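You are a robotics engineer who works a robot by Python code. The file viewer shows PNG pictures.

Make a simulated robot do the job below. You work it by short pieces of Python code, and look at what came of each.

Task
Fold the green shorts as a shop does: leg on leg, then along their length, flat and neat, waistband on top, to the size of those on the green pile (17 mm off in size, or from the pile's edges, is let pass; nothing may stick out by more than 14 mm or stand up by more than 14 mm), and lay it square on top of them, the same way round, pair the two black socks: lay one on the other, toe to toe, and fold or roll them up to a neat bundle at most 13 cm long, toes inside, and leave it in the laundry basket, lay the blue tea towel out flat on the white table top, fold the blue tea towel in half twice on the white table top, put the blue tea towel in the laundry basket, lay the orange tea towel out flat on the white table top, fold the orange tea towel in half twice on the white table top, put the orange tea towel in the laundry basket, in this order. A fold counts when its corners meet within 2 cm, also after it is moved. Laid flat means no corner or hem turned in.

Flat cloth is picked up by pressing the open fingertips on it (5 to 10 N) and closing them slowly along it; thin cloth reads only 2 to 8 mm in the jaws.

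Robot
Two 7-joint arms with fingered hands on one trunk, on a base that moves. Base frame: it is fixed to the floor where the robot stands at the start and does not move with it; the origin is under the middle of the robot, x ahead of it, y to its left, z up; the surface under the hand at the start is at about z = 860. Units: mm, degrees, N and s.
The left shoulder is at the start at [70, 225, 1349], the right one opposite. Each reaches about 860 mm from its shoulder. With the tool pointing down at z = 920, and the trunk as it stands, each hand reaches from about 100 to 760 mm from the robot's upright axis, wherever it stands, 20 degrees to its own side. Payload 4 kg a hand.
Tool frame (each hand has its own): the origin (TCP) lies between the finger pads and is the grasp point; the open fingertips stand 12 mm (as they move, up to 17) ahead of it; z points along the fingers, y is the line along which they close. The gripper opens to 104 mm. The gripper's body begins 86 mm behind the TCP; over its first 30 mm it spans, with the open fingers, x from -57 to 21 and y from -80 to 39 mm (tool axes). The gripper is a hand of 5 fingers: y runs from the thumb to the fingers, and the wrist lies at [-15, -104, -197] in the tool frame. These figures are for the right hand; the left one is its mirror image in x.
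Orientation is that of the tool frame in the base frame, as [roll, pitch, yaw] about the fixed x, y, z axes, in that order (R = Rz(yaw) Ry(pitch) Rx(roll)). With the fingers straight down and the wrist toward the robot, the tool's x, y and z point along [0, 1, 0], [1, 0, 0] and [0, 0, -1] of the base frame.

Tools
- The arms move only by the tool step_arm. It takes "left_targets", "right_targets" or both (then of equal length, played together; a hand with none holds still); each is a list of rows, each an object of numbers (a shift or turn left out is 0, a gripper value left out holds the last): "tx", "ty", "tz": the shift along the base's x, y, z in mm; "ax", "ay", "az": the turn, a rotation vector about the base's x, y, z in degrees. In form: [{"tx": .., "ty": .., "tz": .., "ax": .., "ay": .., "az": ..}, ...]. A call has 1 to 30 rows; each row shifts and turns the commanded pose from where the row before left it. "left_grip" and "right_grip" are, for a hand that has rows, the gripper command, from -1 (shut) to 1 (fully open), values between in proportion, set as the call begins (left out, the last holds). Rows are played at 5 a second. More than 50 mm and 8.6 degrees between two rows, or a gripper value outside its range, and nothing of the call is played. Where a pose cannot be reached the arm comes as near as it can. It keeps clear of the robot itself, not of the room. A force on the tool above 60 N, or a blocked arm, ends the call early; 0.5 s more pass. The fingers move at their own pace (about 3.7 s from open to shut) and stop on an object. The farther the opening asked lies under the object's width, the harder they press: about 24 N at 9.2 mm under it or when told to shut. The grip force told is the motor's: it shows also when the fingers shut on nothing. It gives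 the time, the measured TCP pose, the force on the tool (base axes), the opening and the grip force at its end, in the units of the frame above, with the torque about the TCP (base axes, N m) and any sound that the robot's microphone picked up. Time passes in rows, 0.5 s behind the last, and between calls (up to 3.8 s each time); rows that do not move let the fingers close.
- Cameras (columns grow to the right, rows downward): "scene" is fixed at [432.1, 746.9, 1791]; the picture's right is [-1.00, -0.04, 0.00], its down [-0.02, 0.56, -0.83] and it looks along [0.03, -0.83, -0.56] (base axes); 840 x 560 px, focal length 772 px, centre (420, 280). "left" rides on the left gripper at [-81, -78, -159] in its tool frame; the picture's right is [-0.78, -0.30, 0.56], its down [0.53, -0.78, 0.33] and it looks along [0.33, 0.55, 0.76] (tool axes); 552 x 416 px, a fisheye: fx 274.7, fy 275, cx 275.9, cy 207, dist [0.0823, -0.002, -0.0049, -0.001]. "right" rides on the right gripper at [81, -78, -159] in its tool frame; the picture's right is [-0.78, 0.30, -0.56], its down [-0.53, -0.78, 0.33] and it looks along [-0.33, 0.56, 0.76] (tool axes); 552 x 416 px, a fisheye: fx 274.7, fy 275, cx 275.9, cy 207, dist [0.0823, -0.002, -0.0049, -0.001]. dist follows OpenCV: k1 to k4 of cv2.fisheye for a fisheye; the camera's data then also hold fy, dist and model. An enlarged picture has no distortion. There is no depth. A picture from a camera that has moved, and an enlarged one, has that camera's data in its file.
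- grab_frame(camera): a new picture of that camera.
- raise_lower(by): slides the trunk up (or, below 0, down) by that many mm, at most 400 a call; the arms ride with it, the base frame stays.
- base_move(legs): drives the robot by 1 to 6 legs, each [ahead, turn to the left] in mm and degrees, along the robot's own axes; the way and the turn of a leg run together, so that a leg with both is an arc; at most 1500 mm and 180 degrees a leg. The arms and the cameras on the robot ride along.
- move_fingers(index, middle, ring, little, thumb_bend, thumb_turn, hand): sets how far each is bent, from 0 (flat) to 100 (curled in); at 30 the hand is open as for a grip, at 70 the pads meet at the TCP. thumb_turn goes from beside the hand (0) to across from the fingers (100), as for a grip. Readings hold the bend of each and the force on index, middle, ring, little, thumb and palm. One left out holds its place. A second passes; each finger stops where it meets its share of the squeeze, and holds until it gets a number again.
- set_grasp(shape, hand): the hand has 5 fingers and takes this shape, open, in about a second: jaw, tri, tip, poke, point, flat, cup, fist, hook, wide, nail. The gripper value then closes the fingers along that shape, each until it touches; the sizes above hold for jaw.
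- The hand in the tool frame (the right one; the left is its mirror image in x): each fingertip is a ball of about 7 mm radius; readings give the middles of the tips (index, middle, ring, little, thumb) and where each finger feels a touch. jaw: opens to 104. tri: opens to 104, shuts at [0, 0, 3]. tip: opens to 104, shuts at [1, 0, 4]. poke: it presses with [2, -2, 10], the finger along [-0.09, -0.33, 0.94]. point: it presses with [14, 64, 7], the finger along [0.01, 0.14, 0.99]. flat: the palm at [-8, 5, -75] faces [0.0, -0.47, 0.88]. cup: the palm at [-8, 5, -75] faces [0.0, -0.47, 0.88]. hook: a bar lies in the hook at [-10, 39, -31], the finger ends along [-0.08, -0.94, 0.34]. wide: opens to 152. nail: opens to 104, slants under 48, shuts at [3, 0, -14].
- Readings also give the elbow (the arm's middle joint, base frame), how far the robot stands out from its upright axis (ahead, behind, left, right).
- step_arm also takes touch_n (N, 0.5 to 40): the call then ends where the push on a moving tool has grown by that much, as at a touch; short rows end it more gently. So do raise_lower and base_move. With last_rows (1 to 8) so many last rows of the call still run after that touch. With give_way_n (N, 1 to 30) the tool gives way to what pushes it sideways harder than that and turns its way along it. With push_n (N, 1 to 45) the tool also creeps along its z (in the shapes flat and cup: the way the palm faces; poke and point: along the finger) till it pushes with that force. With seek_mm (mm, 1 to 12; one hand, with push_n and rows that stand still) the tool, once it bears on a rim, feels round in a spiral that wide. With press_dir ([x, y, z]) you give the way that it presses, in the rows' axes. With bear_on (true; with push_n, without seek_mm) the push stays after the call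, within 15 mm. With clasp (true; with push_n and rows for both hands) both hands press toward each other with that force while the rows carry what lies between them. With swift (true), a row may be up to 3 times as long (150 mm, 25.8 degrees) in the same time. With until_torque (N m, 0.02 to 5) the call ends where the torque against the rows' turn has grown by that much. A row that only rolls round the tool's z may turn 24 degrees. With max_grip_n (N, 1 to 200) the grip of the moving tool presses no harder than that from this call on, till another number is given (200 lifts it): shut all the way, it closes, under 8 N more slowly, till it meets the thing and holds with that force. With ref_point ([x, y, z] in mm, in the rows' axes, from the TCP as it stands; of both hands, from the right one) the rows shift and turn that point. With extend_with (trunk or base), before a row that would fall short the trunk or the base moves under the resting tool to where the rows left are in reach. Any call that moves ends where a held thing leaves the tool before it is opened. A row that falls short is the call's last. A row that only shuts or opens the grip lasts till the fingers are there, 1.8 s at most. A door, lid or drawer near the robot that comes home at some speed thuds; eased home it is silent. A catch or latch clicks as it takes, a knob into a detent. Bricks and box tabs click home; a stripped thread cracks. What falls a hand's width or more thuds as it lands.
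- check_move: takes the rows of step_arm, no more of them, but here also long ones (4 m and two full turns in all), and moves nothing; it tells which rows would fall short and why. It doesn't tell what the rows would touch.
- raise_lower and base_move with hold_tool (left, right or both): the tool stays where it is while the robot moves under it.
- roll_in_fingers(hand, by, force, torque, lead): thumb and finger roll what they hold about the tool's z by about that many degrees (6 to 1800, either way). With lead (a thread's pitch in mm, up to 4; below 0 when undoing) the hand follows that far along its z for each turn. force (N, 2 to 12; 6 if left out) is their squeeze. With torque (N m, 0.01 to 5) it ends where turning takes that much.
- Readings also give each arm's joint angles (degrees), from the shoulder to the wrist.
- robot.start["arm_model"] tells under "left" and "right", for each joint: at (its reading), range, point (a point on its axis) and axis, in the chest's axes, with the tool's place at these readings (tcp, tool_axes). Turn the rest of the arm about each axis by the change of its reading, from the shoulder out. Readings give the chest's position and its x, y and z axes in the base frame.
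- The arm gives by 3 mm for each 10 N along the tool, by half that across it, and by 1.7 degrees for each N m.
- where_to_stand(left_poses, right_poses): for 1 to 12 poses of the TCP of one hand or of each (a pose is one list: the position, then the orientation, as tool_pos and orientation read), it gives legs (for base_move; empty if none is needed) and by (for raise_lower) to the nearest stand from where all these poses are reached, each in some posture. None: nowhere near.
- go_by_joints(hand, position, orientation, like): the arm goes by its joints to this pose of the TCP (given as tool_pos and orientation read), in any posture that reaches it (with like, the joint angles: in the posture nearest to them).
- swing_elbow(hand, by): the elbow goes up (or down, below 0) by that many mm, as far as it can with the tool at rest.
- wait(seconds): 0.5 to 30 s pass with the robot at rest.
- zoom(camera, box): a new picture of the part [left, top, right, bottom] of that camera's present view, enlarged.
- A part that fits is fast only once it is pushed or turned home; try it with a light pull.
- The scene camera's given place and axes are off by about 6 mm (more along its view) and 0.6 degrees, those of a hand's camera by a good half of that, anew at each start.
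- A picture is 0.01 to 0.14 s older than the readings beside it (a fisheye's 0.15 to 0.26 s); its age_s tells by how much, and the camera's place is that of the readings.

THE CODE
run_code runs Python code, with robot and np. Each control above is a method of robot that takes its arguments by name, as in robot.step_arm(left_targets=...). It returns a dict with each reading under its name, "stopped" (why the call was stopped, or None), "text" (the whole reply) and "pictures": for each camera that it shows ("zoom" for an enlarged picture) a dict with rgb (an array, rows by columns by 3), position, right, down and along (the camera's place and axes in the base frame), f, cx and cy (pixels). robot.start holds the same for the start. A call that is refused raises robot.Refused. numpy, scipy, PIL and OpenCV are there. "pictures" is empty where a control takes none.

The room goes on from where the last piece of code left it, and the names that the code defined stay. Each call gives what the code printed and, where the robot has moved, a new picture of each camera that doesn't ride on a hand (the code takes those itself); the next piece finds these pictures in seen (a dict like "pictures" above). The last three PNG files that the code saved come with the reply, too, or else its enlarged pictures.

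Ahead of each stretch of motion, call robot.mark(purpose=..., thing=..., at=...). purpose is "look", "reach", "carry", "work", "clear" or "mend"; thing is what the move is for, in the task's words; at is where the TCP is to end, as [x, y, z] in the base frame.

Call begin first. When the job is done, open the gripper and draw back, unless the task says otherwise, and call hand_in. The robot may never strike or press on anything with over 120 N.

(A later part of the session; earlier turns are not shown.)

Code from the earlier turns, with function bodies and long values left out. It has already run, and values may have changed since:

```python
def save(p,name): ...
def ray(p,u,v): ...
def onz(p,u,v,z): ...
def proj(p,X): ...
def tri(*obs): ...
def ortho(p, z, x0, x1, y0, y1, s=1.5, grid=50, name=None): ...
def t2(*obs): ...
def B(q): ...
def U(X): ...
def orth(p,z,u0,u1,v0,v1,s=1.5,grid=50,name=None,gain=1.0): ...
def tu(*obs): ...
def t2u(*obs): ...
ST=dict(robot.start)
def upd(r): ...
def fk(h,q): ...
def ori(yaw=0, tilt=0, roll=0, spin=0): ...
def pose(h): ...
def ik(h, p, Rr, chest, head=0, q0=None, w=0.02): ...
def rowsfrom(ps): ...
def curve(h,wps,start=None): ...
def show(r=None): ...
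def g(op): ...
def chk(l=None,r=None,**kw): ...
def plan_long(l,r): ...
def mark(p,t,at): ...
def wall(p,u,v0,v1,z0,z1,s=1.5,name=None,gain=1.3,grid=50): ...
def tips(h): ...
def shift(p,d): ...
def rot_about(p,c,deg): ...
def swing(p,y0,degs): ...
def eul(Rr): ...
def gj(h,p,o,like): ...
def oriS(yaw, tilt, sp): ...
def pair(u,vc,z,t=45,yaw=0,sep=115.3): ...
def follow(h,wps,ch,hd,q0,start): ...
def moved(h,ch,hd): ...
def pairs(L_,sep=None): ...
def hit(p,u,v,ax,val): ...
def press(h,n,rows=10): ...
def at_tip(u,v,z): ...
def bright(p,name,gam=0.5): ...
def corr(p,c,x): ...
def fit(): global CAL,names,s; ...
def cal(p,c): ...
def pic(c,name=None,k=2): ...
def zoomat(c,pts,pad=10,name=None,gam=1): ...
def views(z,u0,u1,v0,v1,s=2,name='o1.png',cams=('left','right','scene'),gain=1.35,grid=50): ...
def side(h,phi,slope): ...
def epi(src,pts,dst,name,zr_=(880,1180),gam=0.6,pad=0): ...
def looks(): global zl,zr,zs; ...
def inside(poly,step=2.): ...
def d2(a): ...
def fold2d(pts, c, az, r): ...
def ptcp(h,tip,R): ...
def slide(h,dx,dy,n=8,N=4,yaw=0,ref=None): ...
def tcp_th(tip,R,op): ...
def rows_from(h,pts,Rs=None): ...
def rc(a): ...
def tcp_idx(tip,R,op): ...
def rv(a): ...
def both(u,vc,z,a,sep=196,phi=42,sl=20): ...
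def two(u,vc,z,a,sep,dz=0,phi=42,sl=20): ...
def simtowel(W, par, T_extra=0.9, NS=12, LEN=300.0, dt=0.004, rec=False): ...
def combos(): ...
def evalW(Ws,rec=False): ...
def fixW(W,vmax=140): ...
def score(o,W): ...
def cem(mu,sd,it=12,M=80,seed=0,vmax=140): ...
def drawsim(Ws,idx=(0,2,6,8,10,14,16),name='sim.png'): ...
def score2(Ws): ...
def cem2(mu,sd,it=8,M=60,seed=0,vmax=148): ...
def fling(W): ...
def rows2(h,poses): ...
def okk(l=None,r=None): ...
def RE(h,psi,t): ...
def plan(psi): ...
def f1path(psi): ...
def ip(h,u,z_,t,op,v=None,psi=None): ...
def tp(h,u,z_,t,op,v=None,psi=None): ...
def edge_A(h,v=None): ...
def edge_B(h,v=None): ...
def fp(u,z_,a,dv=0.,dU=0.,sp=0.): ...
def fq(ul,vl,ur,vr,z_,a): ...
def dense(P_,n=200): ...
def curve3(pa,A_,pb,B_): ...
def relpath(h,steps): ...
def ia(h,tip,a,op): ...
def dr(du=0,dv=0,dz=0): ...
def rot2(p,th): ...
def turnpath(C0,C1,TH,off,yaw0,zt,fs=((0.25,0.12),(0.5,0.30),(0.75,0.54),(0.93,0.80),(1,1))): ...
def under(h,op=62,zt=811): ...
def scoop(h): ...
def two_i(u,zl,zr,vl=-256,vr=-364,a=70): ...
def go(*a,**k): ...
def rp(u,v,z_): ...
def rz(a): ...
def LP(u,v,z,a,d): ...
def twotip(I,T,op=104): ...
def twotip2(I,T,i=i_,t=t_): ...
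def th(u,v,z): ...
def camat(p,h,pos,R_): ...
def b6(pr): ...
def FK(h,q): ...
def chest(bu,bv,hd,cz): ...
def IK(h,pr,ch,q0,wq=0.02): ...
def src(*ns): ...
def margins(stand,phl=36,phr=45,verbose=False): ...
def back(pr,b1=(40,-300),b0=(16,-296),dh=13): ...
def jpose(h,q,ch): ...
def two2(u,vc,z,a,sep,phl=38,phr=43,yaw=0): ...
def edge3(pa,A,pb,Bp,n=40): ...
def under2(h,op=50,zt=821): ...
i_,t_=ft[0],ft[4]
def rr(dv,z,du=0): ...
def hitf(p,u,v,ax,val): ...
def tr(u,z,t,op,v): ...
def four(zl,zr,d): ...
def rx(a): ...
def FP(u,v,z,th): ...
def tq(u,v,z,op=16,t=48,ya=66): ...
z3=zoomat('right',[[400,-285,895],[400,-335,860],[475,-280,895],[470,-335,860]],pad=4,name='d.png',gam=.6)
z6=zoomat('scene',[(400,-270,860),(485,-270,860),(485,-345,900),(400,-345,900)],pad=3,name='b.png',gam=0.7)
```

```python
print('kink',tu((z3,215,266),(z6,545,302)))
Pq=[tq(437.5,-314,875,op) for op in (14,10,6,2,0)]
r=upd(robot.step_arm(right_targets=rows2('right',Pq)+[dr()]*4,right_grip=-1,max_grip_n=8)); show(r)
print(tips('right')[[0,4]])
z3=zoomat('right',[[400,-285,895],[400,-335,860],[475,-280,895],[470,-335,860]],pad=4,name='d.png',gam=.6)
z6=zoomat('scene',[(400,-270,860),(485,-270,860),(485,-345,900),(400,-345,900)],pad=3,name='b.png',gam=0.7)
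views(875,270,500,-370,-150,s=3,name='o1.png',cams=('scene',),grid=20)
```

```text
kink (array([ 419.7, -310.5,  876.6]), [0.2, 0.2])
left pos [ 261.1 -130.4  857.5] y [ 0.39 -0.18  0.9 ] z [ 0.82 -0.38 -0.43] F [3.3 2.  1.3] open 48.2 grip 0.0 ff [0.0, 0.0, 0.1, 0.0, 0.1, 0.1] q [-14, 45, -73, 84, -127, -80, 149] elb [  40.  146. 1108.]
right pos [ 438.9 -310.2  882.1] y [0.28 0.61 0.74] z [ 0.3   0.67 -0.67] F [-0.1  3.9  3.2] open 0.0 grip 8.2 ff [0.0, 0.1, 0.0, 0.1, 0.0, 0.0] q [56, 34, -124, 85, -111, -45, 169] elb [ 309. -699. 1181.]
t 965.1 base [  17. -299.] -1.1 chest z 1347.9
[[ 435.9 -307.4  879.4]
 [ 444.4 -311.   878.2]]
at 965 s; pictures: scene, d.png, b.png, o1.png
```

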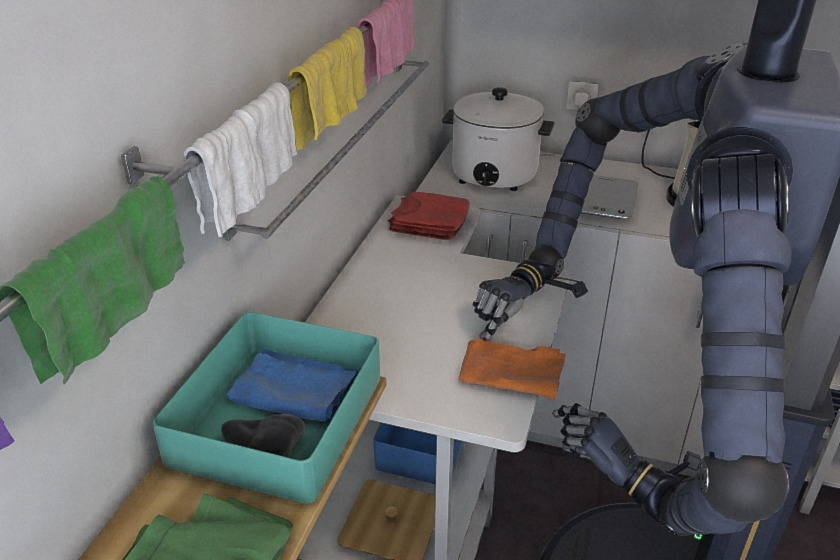

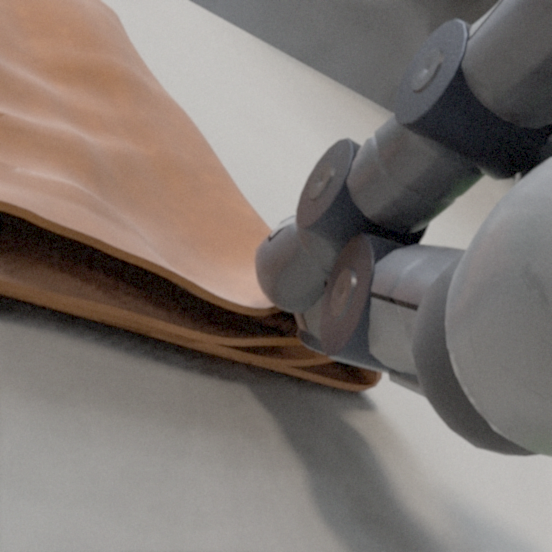

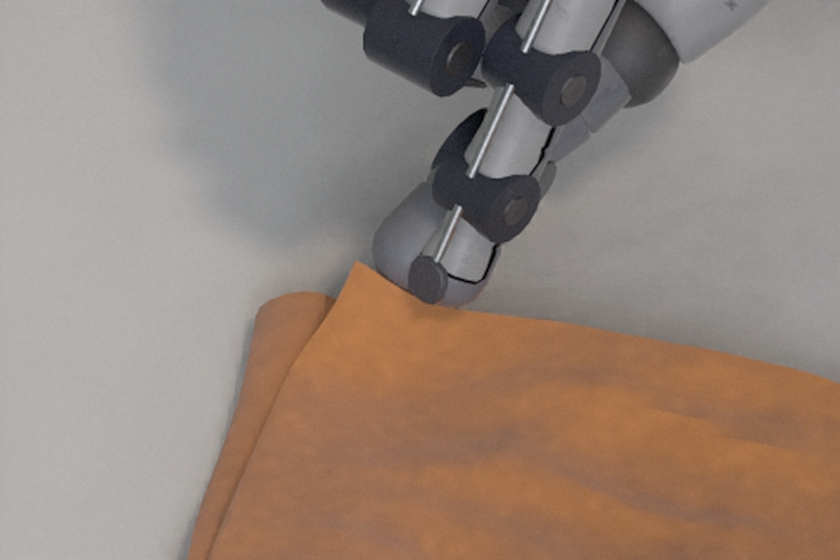

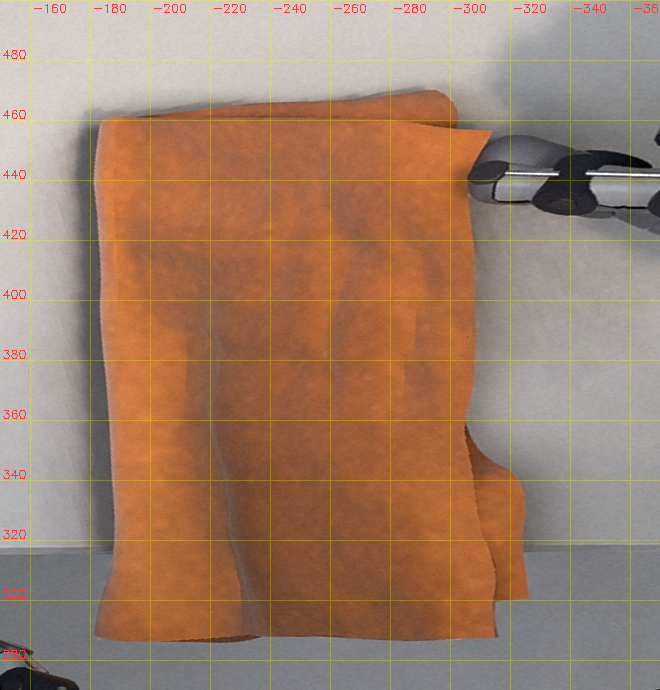

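```python
print(i_,t_,np.linalg.norm(i_-t_))
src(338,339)
il=i_*[-1,1,1]; tl=t_*[-1,1,1]
def ll(du,z,dv=0): return twotip2((436+du,-206+dv,z),(334+du,-208+dv,z),il,tl)
Wl=[tp('left',255,880,50,60,v=-150),(np.array([335,-185,935.]),ori(-8,18)),ll(0,905)]
S=[ll(0,868),ll(38,868)]
ok,t=okk(Wl+S,None); print(ok,t[:300] if not ok else '')
ok,t=okk(None,[tq(436,-332,874),tq(474,-332,872),tq(476,-295,874),tq(492,-295,885)]); print(ok,t[:300] if not ok else '')
zs=zoomat('scene',[[275,-160,850],[275,-340,850],[490,-160,900],[490,-340,900]],pad=3,name='b.png',gam=.8)
zl=zoomat('left',[[285,-170,845],[285,-335,845],[320,-170,900],[320,-335,900]],pad=4,name='a.png',gam=.6)
```

```text
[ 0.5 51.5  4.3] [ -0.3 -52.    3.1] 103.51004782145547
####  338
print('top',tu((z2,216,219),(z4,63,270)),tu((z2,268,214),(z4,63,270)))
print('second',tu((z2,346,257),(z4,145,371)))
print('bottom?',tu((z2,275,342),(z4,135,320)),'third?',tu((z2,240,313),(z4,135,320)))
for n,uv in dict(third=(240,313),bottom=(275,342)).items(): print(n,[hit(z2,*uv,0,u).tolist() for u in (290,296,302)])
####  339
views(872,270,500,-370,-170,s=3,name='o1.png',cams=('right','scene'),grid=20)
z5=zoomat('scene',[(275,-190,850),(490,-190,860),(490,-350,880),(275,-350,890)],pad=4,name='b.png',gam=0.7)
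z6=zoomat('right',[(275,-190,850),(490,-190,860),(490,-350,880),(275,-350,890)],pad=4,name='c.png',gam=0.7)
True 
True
at 965 s; pictures: scene, b.png, a.png
```

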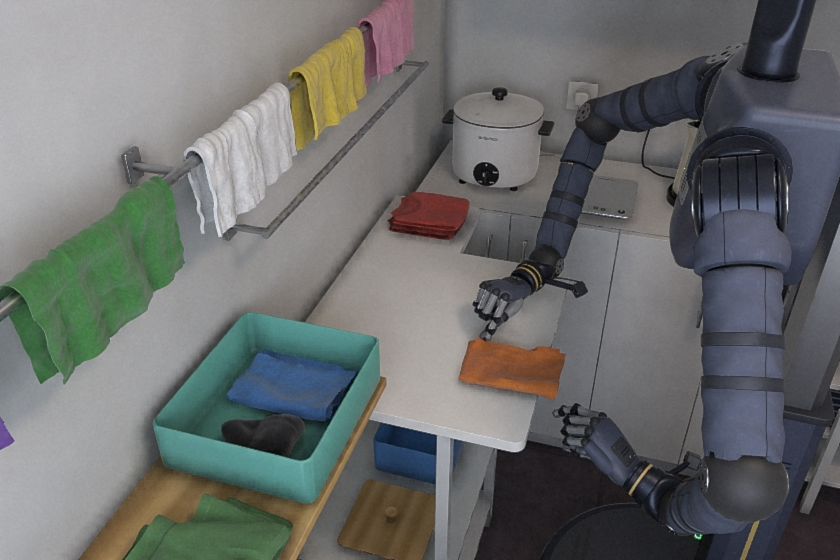

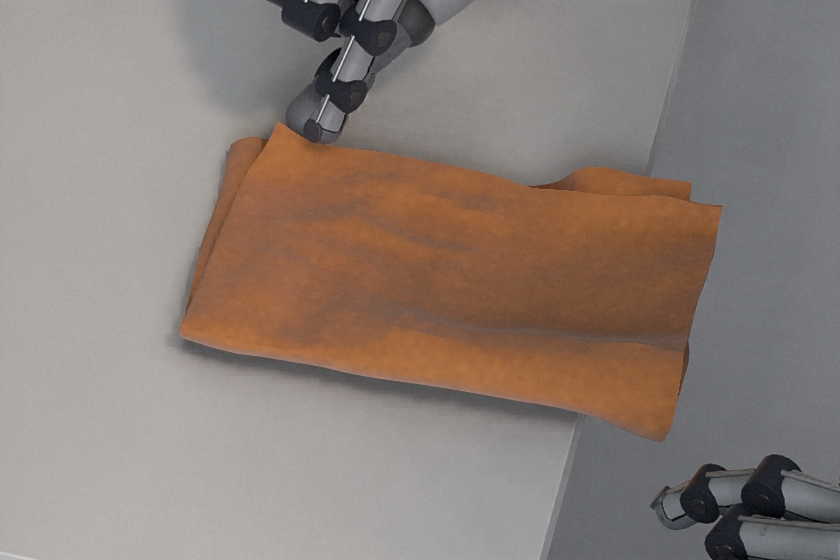

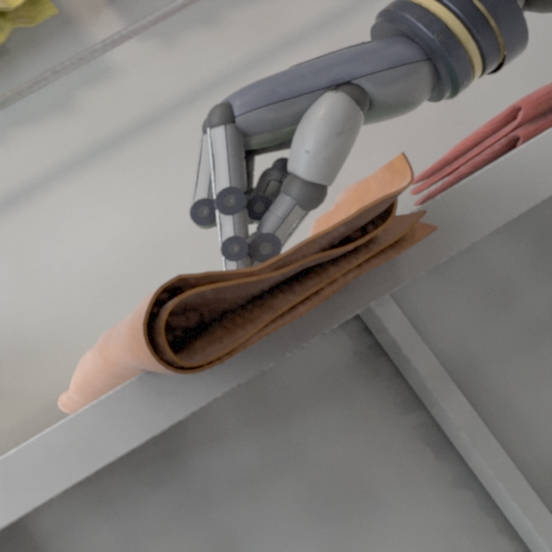

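```python
def ll(du,z,dv=0): return twotip2((436+du,-208+dv,z),(334+du,-212+dv,z),il,tl)
Wl=[tp('left',255,880,50,60,v=-150),(np.array([335,-185,938.]),ori(-6,18)),ll(0,906)]
Wr=[tq(437.5,-314,875,2),tq(437.5,-317,875,10),tq(436,-336,874)]
mark('mend','orange tea towel',ll(0,868)[0])
r=go(Wl,Wr,lg=g(90),rg=g(16),v=22,w=6.5)
print(tips('left')[[0,4]],tips('right')[[0,4]]); print(ST['left_fingertips'])
views(872,270,500,-370,-150,s=2.5,name='o1.png',cams=('left','right','scene'),grid=20)
p=pic('left','a.png')
```

```text
left pos [ 385.  -209.9  909.3] y [1.   0.04 0.01] z [ 0.01 -0.   -1.  ] F [ 0.7 -0.6  2.1] open 88.3 grip 0.0 ff [0.0, 0.0, 0.1, 0.1, 0.0, 0.0] q [1, 27, -50, 125, -14, -85, 59] elb [ 114.   58. 1047.]
right pos [ 439.4 -328.2  886.5] y [0.27 0.62 0.74] z [ 0.3   0.68 -0.67] F [1.2 2.7 2.9] open 19.2 grip 0.0 ff [0.0, 0.0, 0.0, 0.1, 0.0, 0.0] q [58, 36, -126, 86, -113, -46, 171] elb [ 308. -710. 1190.]
t 968.3 base [  17. -299.] -1.1 chest z 1347.9
[[ 437.1 -207.3  905.8]
 [ 332.5 -212.4  905.7]] [[ 444.9 -316.1  894.8]
 [ 435.2 -336.8  873.8]]
[[0.3, 52.1, 4.2], [7.6, -4.1, -47.3], [24.2, -7.3, -55.4], [36.4, -9.2, -60.7], [-0.2, -52.6, 2.9]]
at 968 s; pictures: scene, o1.png, a.png
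```

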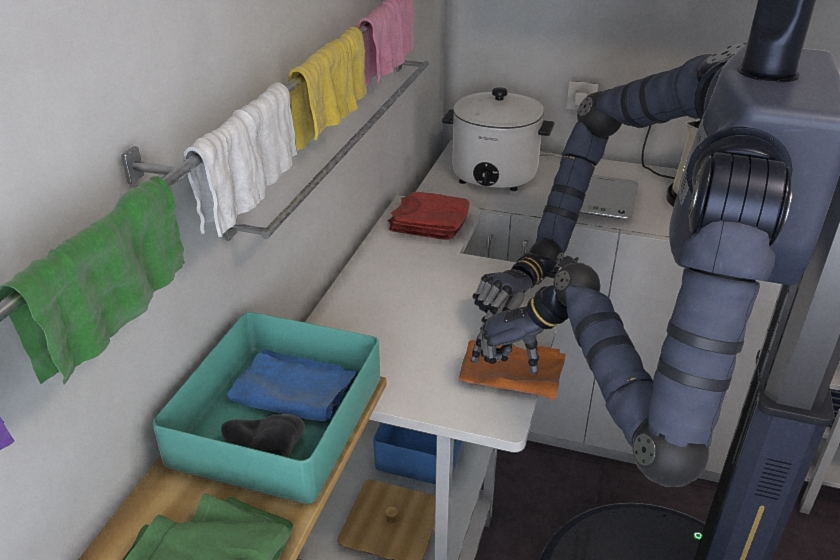

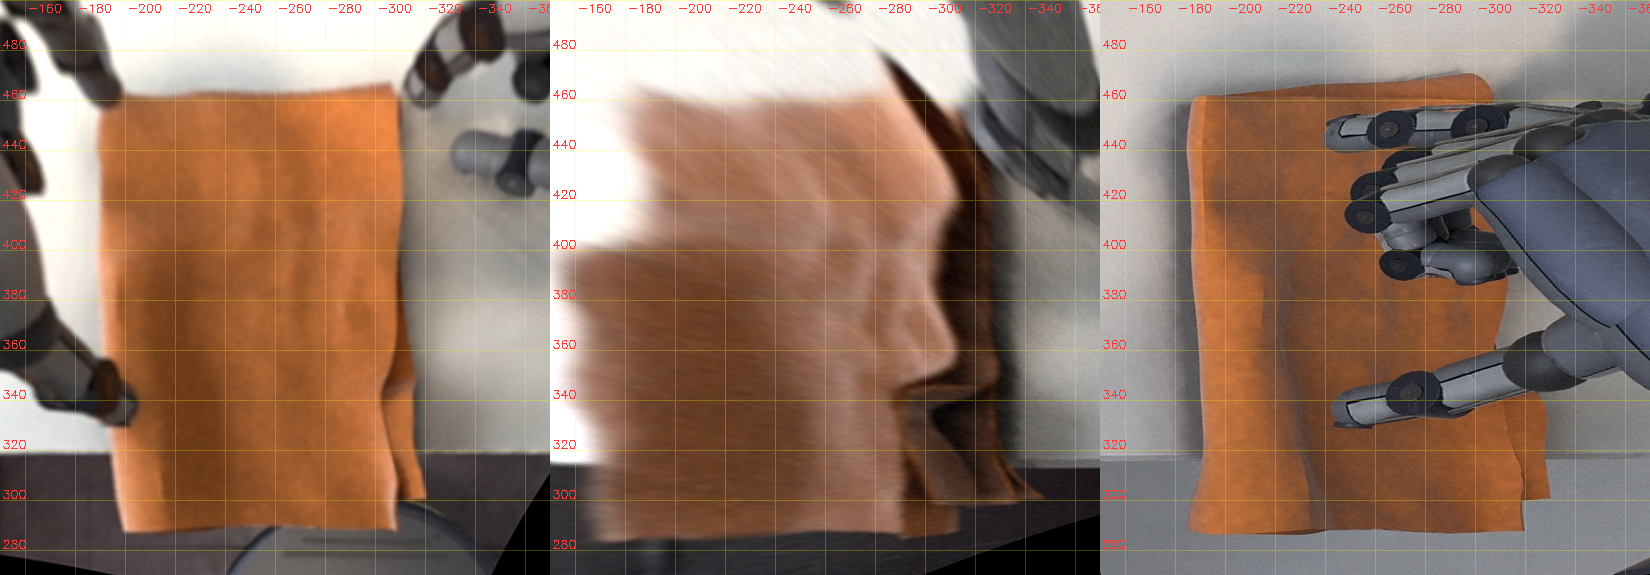

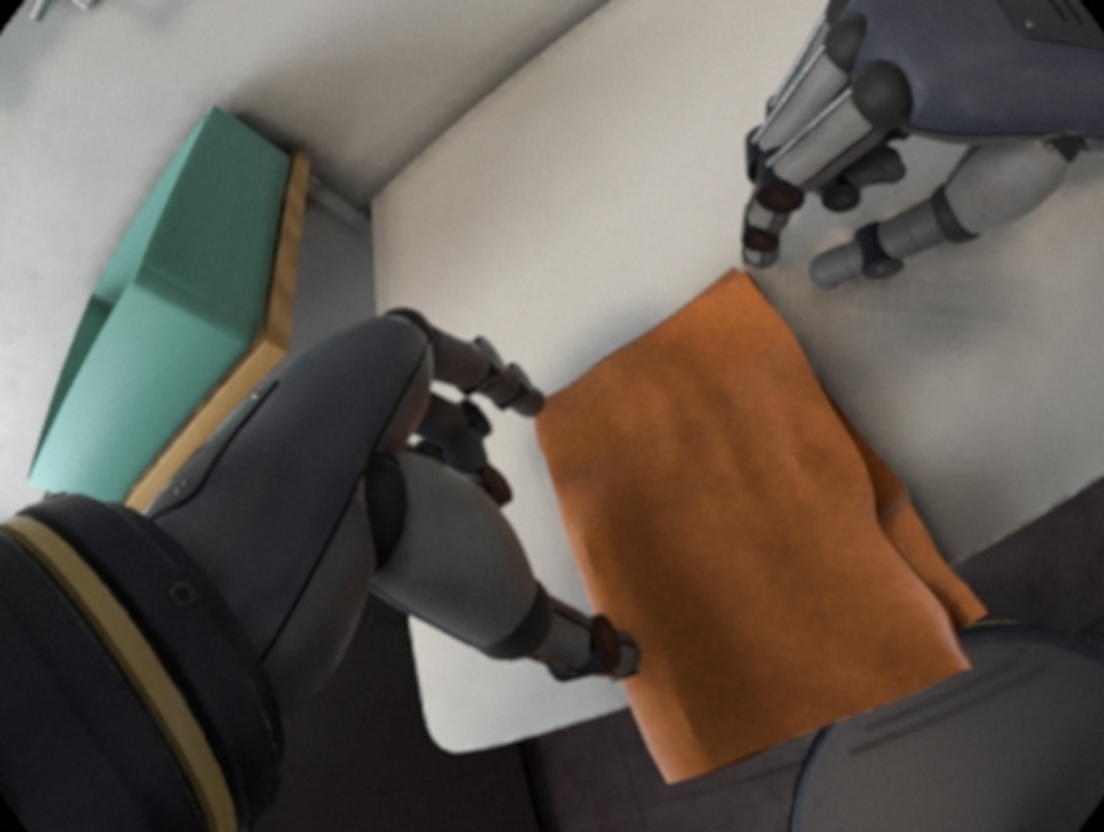

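```python
z1=zoomat('left',[[430,-270,880],[430,-330,860],[480,-270,880],[480,-330,860]],pad=3,name='a.png',gam=.8)
z3=zoomat('right',[[400,-290,890],[400,-325,860],[480,-285,890],[475,-325,860]],pad=3,name='d.png',gam=.6)
z2=zoomat('right',[[280,-295,845],[280,-330,845],[360,-295,895],[360,-325,860]],pad=4,name='c.png',gam=.6)
z6=zoomat('scene',[(420,-260,860),(485,-260,860),(485,-335,890),(420,-335,890)],pad=3,name=None,gam=0.7)
```

```text
at 968 s; pictures: a.png, d.png, c.png
```

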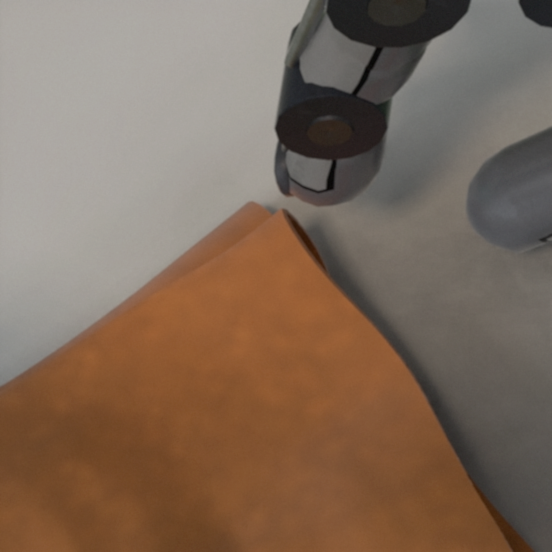

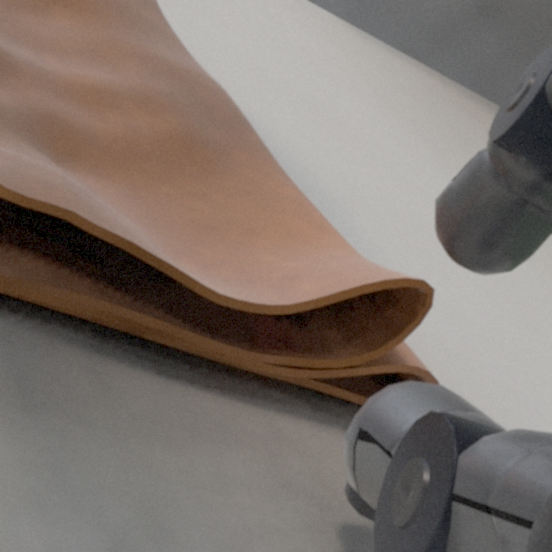

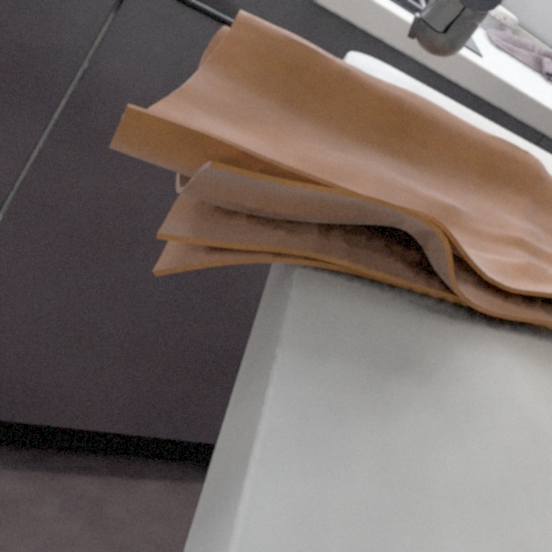

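```python
print('flap fe',tu((z1,283,210),(z3,432,290)),'base fe',hitf(z1,252,203,2,864))
ft=np.array(ST['left_fingertips']); il,tl=ft[0],ft[4]
f0=ST['left_ft_force'][2]
mark('mend','orange tea towel',ll(40,867.5)[0])
r=go([ll(0,885),ll(0,867.5)],None,v=9,quiet=True); print(tips('left')[[0,4]],ST['left_ft_force'][2]-f0,ST['left_finger forces'])
if ST['left_ft_force'][2]-f0>2.0:
    r=go([ll(40,867.5)],[tq(476,-336,874)],n=6,quiet=True,sl=ll(0,867.5)); print(tips('left')[[0,4]],ST['left_ft_force'][2]-f0,tips('right')[[0,4]])
views(868,300,530,-370,-150,s=2.5,name='o1.png',cams=('left','right','scene'),grid=20)
z2=zoomat('right',[[320,-290,860],[320,-330,860],[400,-290,895],[400,-325,860]],pad=4,name='c.png',gam=.6)
z3=zoomat('right',[[440,-290,890],[440,-325,860],[520,-285,890],[515,-325,860]],pad=3,name='d.png',gam=.6)
```

```text
flap fe (array([ 453.5, -309. ,  881.3]), [0.2, 0.2]) base fe [ 472.2 -307.   864. ]
[[ 437.4 -208.7  869.8]
 [ 330.3 -213.3  870.1]] 4.9 [0.1, 0.1, 0.1, 0.0, 0.0, 0.0]
[[ 476.6 -208.3  869.5]
 [ 370.8 -211.5  870.1]] 2.8000000000000003 [[ 483.5 -316.   895.9]
 [ 473.7 -336.3  874.6]]
at 972 s; pictures: scene, o1.png, c.png, d.png
```

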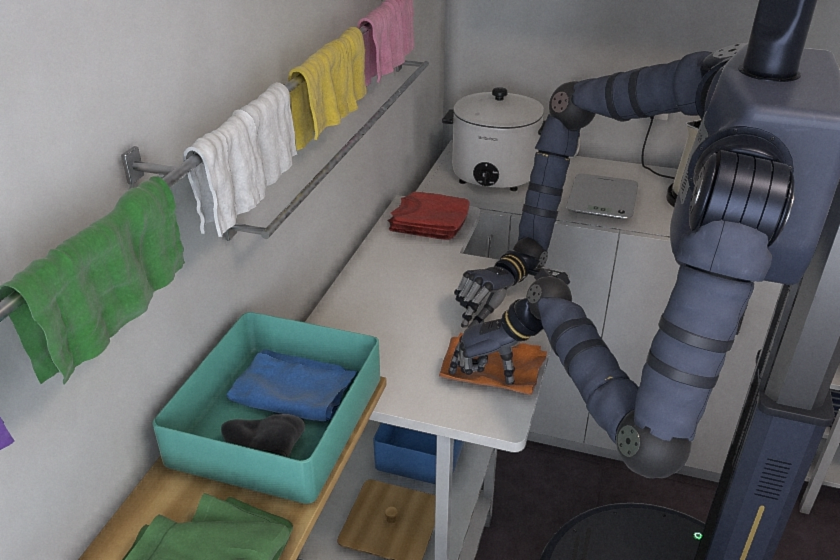

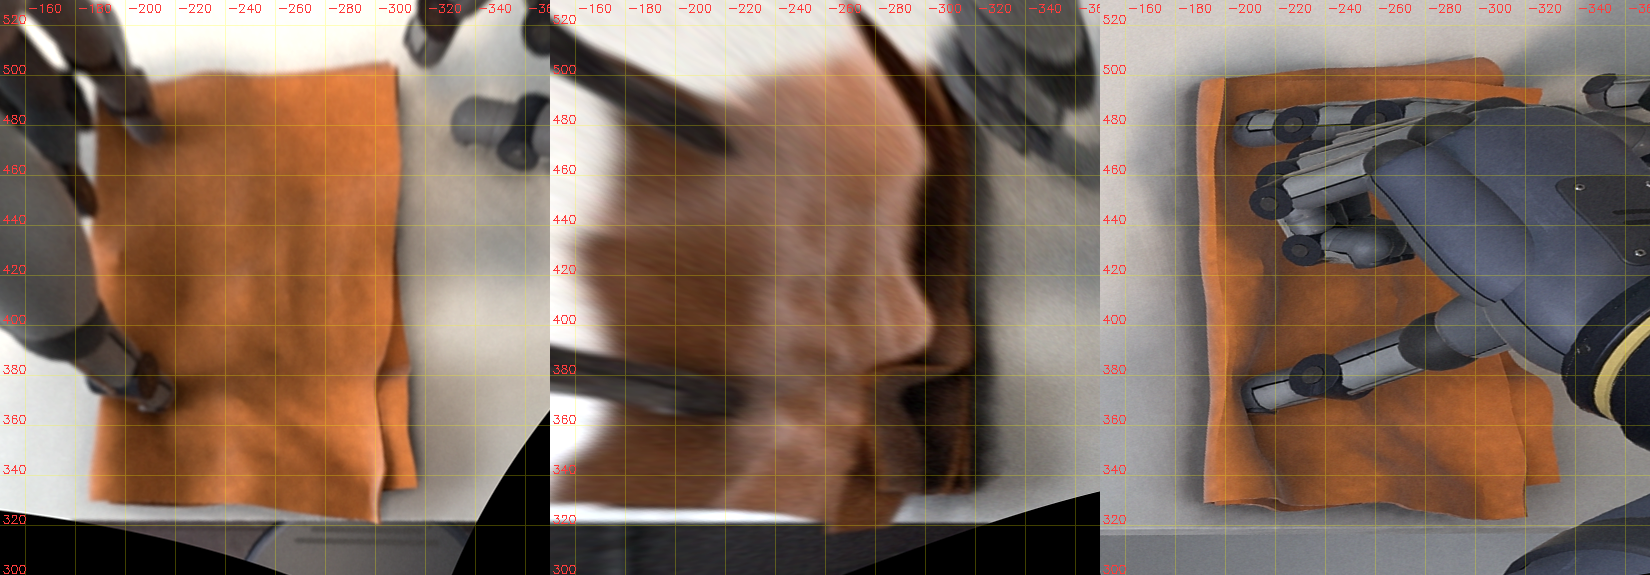

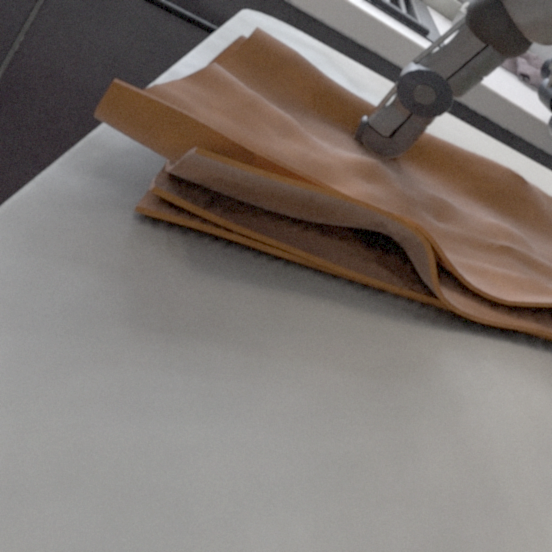

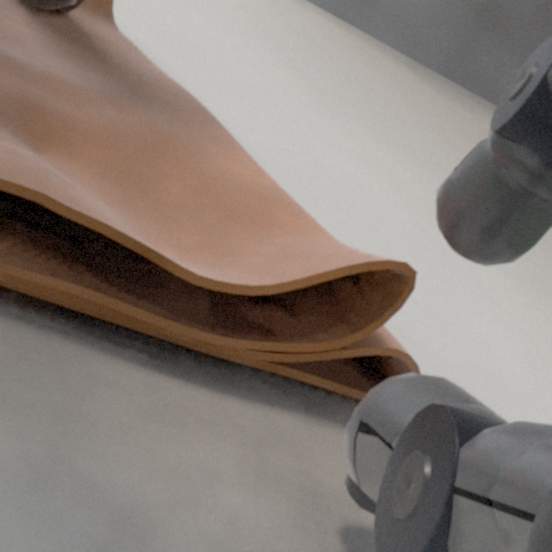

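```python
z1=zoomat('left',[[465,-270,880],[465,-330,860],[515,-270,880],[515,-330,860]],pad=3,name='a.png',gam=.8)
for n,uv in dict(k=(205,283),t1=(270,290),t2=(350,271),ap=(413,272),b2=(300,347),b3=(360,338)).items():
    print(n,[hitf(z3,*uv,1,v).tolist() for v in (-307,-310)])
print('apex',[hitf(z1,283,215,2,z).tolist() for z in (881,884)])
```

```text
k [[462.2, -307.0, 870.4], [459.5, -310.0, 871.8]]
t1 [[471.5, -307.0, 872.4], [468.7, -310.0, 873.7]]
t2 [[480.8, -307.0, 878.6], [477.7, -310.0, 879.8]]
ap [[490.3, -307.0, 881.6], [487.1, -310.0, 882.8]]
b2 [[481.9, -307.0, 866.4], [478.8, -310.0, 867.9]]
b3 [[489.9, -307.0, 870.4], [486.6, -310.0, 871.7]]
apex [[486.2, -309.1, 881.0], [483.5, -308.8, 884.0]]
at 972 s; pictures: a.png
```

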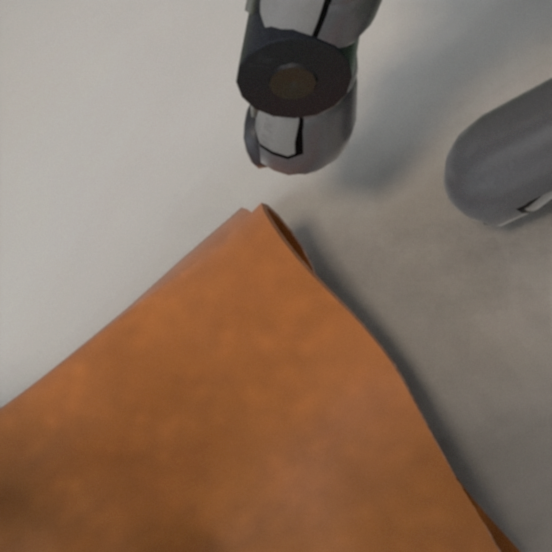

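```python
mark('mend','orange tea towel',tq(483,-297,874)[0])
r=go(None,[tq(480,-320,872.3),tq(481.5,-308,872.5),tq(483,-296,874)],v=5,w=5,quiet=True)
print(tips('right')[[0,4]],U(ST['right_ft_force']).round(1))
z1=zoomat('left',[[455,-260,880],[455,-325,860],[520,-260,880],[520,-325,860]],pad=3,name='a.png',gam=.8)
z3=zoomat('right',[[440,-280,895],[440,-325,860],[520,-275,895],[515,-325,860]],pad=3,name='d.png',gam=.6)
```

```text
[[ 485.7 -309.5  895.5]
 [ 475.8 -329.8  874.2]] [-0.1  2.3  3.3]
at 973 s; pictures: scene, a.png, d.png
```

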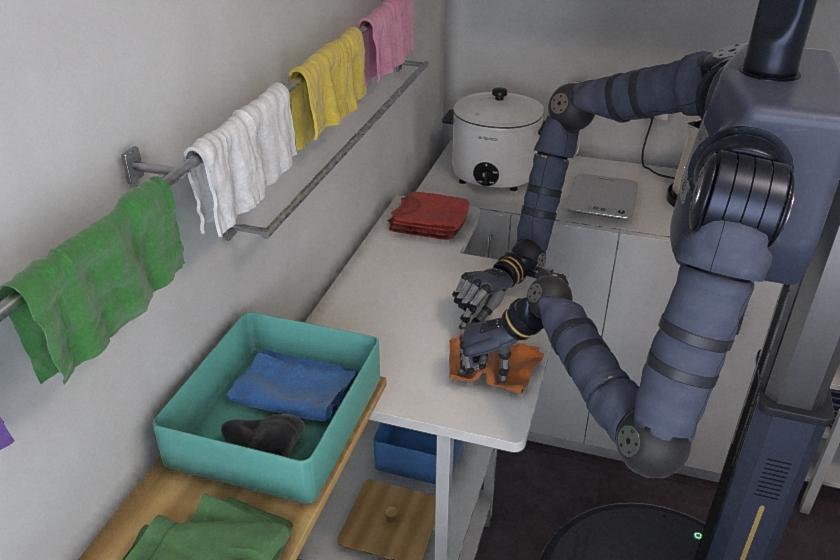

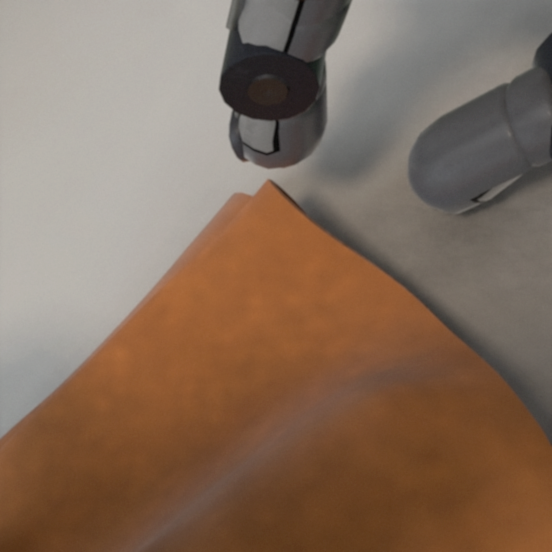

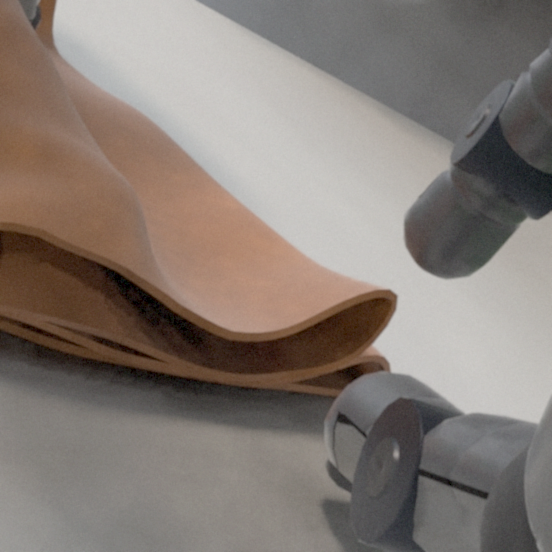

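```python
print(r['text'][:2500]); show()
print(tips('left')[[0,4]])
views(868,300,530,-370,-150,s=2.5,name='o1.png',cams=('left','right','scene'),grid=20)
p=pic('left','a.png'); p=pic('right','c.png')
```

```text
time: 972.9
left_tool_pos: [353.2, -317.0, 875.4]
left_orientation: [179.2, -0.1, 76.5]
left_ft_force: [0.1, -0.7, 8.9]
left_wrist_torque: [0.15, 0.16, 0.11]
left_opening: 90.9
left_grasp_force: 5.9
left_shape: tip
left_bend: [44.0, 97.0, 99.0, 100.0, 37.0, 100.0]
left_finger forces: [0.1, 0.1, 0.0, 0.0, 0.0, 0.0]
left_fingertips: [[-1.1, 33.9, 6.5], [7.7, -3.1, -53.1], [23.6, -6.9, -60.6], [35.4, -8.1, -66.7], [-0.5, -38.8, 4.5]]
left_joint angles: [5.6, 25.4, -49.6, 114.7, -11.2, -77.4, 58.7]
left_elbow: [145.0, 12.0, 1047.0]
right_tool_pos: [376.7, -438.0, 887.0]
right_orientation: [131.8, 0.4, 139.9]
right_ft_force: [0.5, 2.2, 3.3]
right_wrist_torque: [-0.57, 0.19, 0.07]
right_opening: 19.2
right_grasp_force: 0.0
right_shape: tip
right_bend: [63.0, 93.0, 95.0, 96.0, 63.0, 100.0]
right_finger forces: [0.1, 0.0, 0.1, 0.1, 0.0, 0.1]
right_fingertips: [[-0.2, 15.1, 4.2], [-8.8, -4.4, -46.7], [-25.0, -7.1, -55.4], [-36.1, -8.0, -61.9], [0.4, -15.8, 1.5]]
right_joint angles: [68.9, 22.7, -145.8, 79.0, -95.2, -60.0, 172.3]
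right_elbow: [176.0, -722.0, 1222.0]
right hand out of reach, approached as far as the arm can: row 3 (row 3: joint 3, 7 at its end (1 is at the shoulder); short by 5.0 mm and 1.0 degrees)
right joints allow a turn about the tool's z of: [10.0, -90.0]
trunk travel left (down, up): [-843.0, 97.0]
robot x, y, heading: [-63.8, -293.0, -16.6]
stands out: [510.0, 270.0, 430.0, 420.0]
chest position: [-64.8, -293.7, 1348.8]
chest axes: [[0.9584, -0.2854, 0.0006], [0.2854, 0.9584, 0.0003], [-0.0007, -0.0001, 1.0]]
left pos [ 425.1 -211.1  875.4] y [1.   0.03 0.01] z [ 0.01  0.   -1.  ] F [ 0.3 -0.6  8.9] open 90.9 grip 5.9 ff [0.1, 0.1, 0.0, 0.0, 0.0, 0.0] q [6, 25, -50, 115, -11, -77, 59] elb [ 137.   50. 1047.]
right pos [ 480.1 -321.4  887. ] y [0.27 0.61 0.75] z [ 0.31  0.68 -0.67] F [-0.1  2.3  3.3] open 19.2 grip 0.0 ff [0.1, 0.0, 0.1, 0.1, 0.0, 0.1] q [69, 23, -146, 79, -95, -60, 172] elb [ 363. -649. 1222.]
t 972.9 base [  17. -299.] -1.1 chest z 1348.8
[[ 459.1 -211.   869.4]
 [ 386.4 -212.9  870.4]]
at 973 s; pictures: o1.png, a.png, c.png
```

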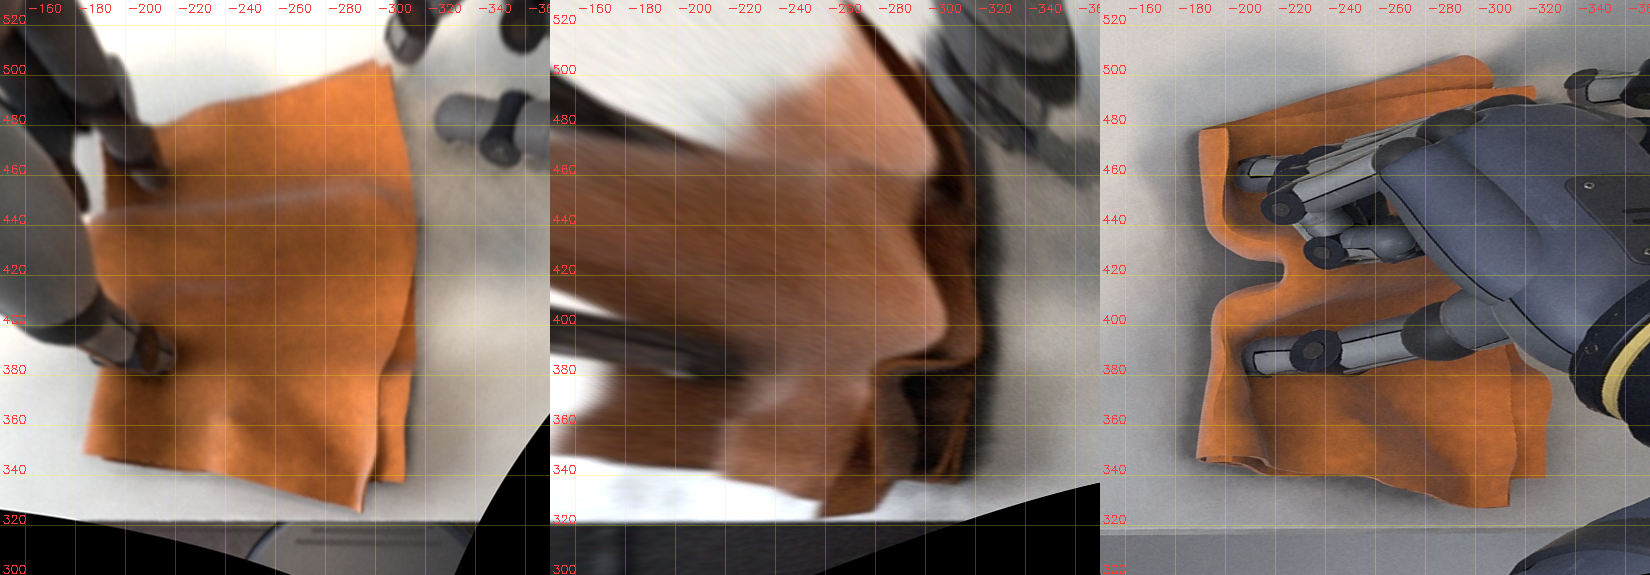

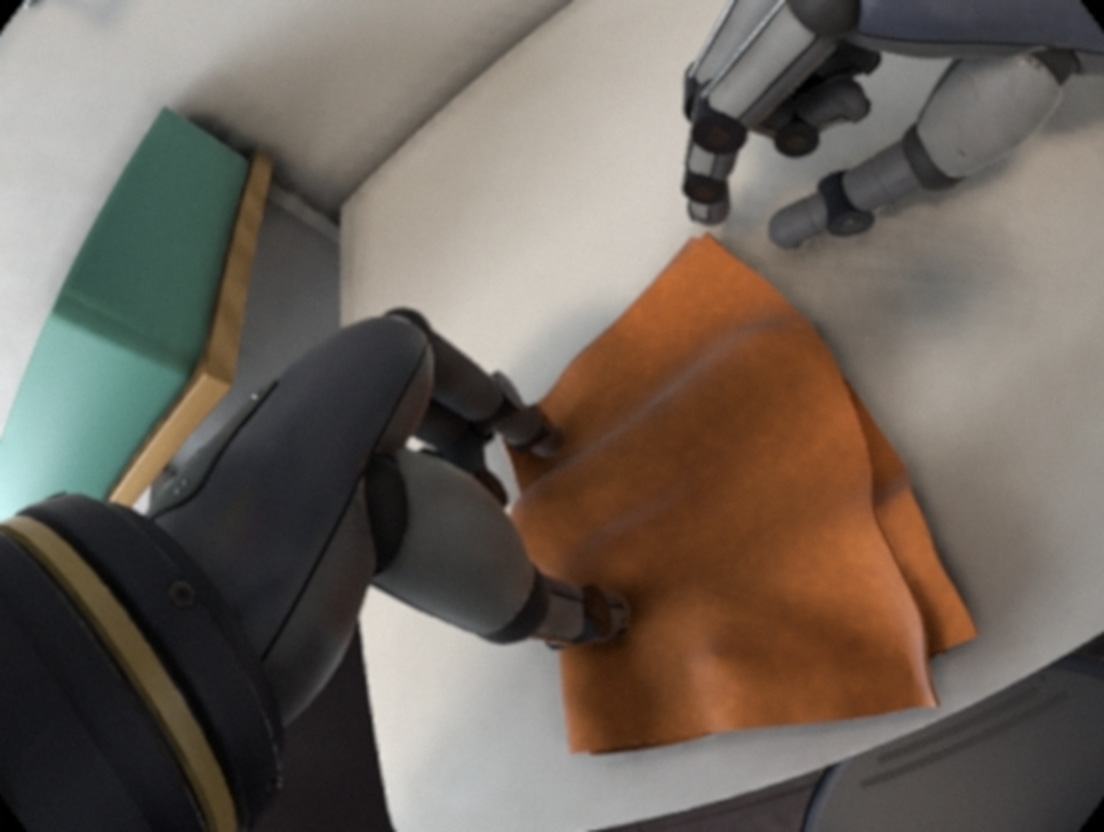

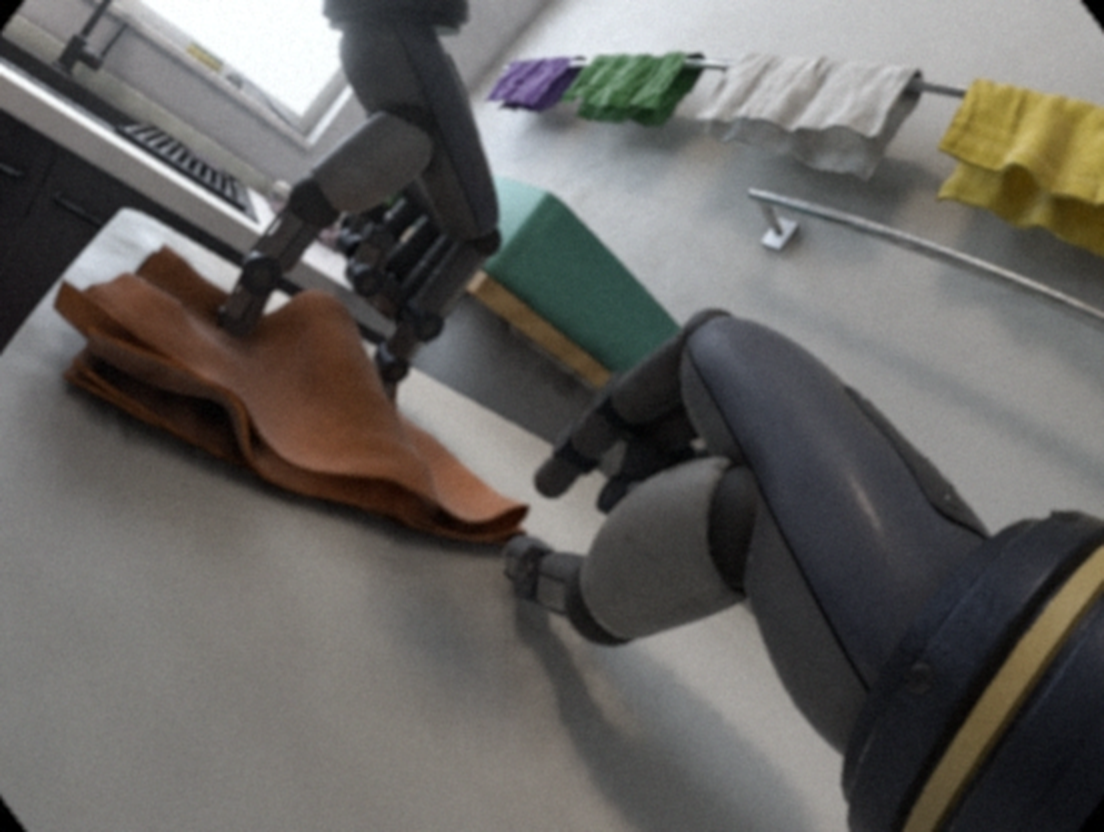

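```python
mark('mend','orange tea towel',pose('left')[0])
r=upd(robot.step_arm(left_targets=[dr()]*4,left_grip=g(94))); show(r)
print(tips('left')[[0,4]])
views(868,300,530,-370,-150,s=2.5,name='o1.png',cams=('left','right','scene'),grid=20)
p=pic('right','c.png')
```

```text
left pos [ 425.9 -210.8  875.3] y [1.   0.04 0.01] z [ 0.01  0.   -1.  ] F [ 1.1 -0.5  1.6] open 94.1 grip 0.0 ff [0.1, 0.0, 0.1, 0.0, 0.0, 0.0] q [6, 25, -50, 115, -11, -78, 59] elb [ 137.   50. 1047.]
right pos [ 480.6 -321.2  886.9] y [0.27 0.61 0.75] z [ 0.31  0.68 -0.67] F [-0.5  2.3  3.3] open 19.2 grip 0.1 ff [0.0, 0.0, 0.0, 0.1, 0.0, 0.0] q [69, 23, -146, 79, -95, -60, 172] elb [ 363. -649. 1222.]
t 974.6 base [  17. -299.] -1.1 chest z 1348.8
[[ 475.8 -210.3  870.7]
 [ 370.2 -212.6  871.8]]
at 975 s; pictures: scene, o1.png, c.png
```

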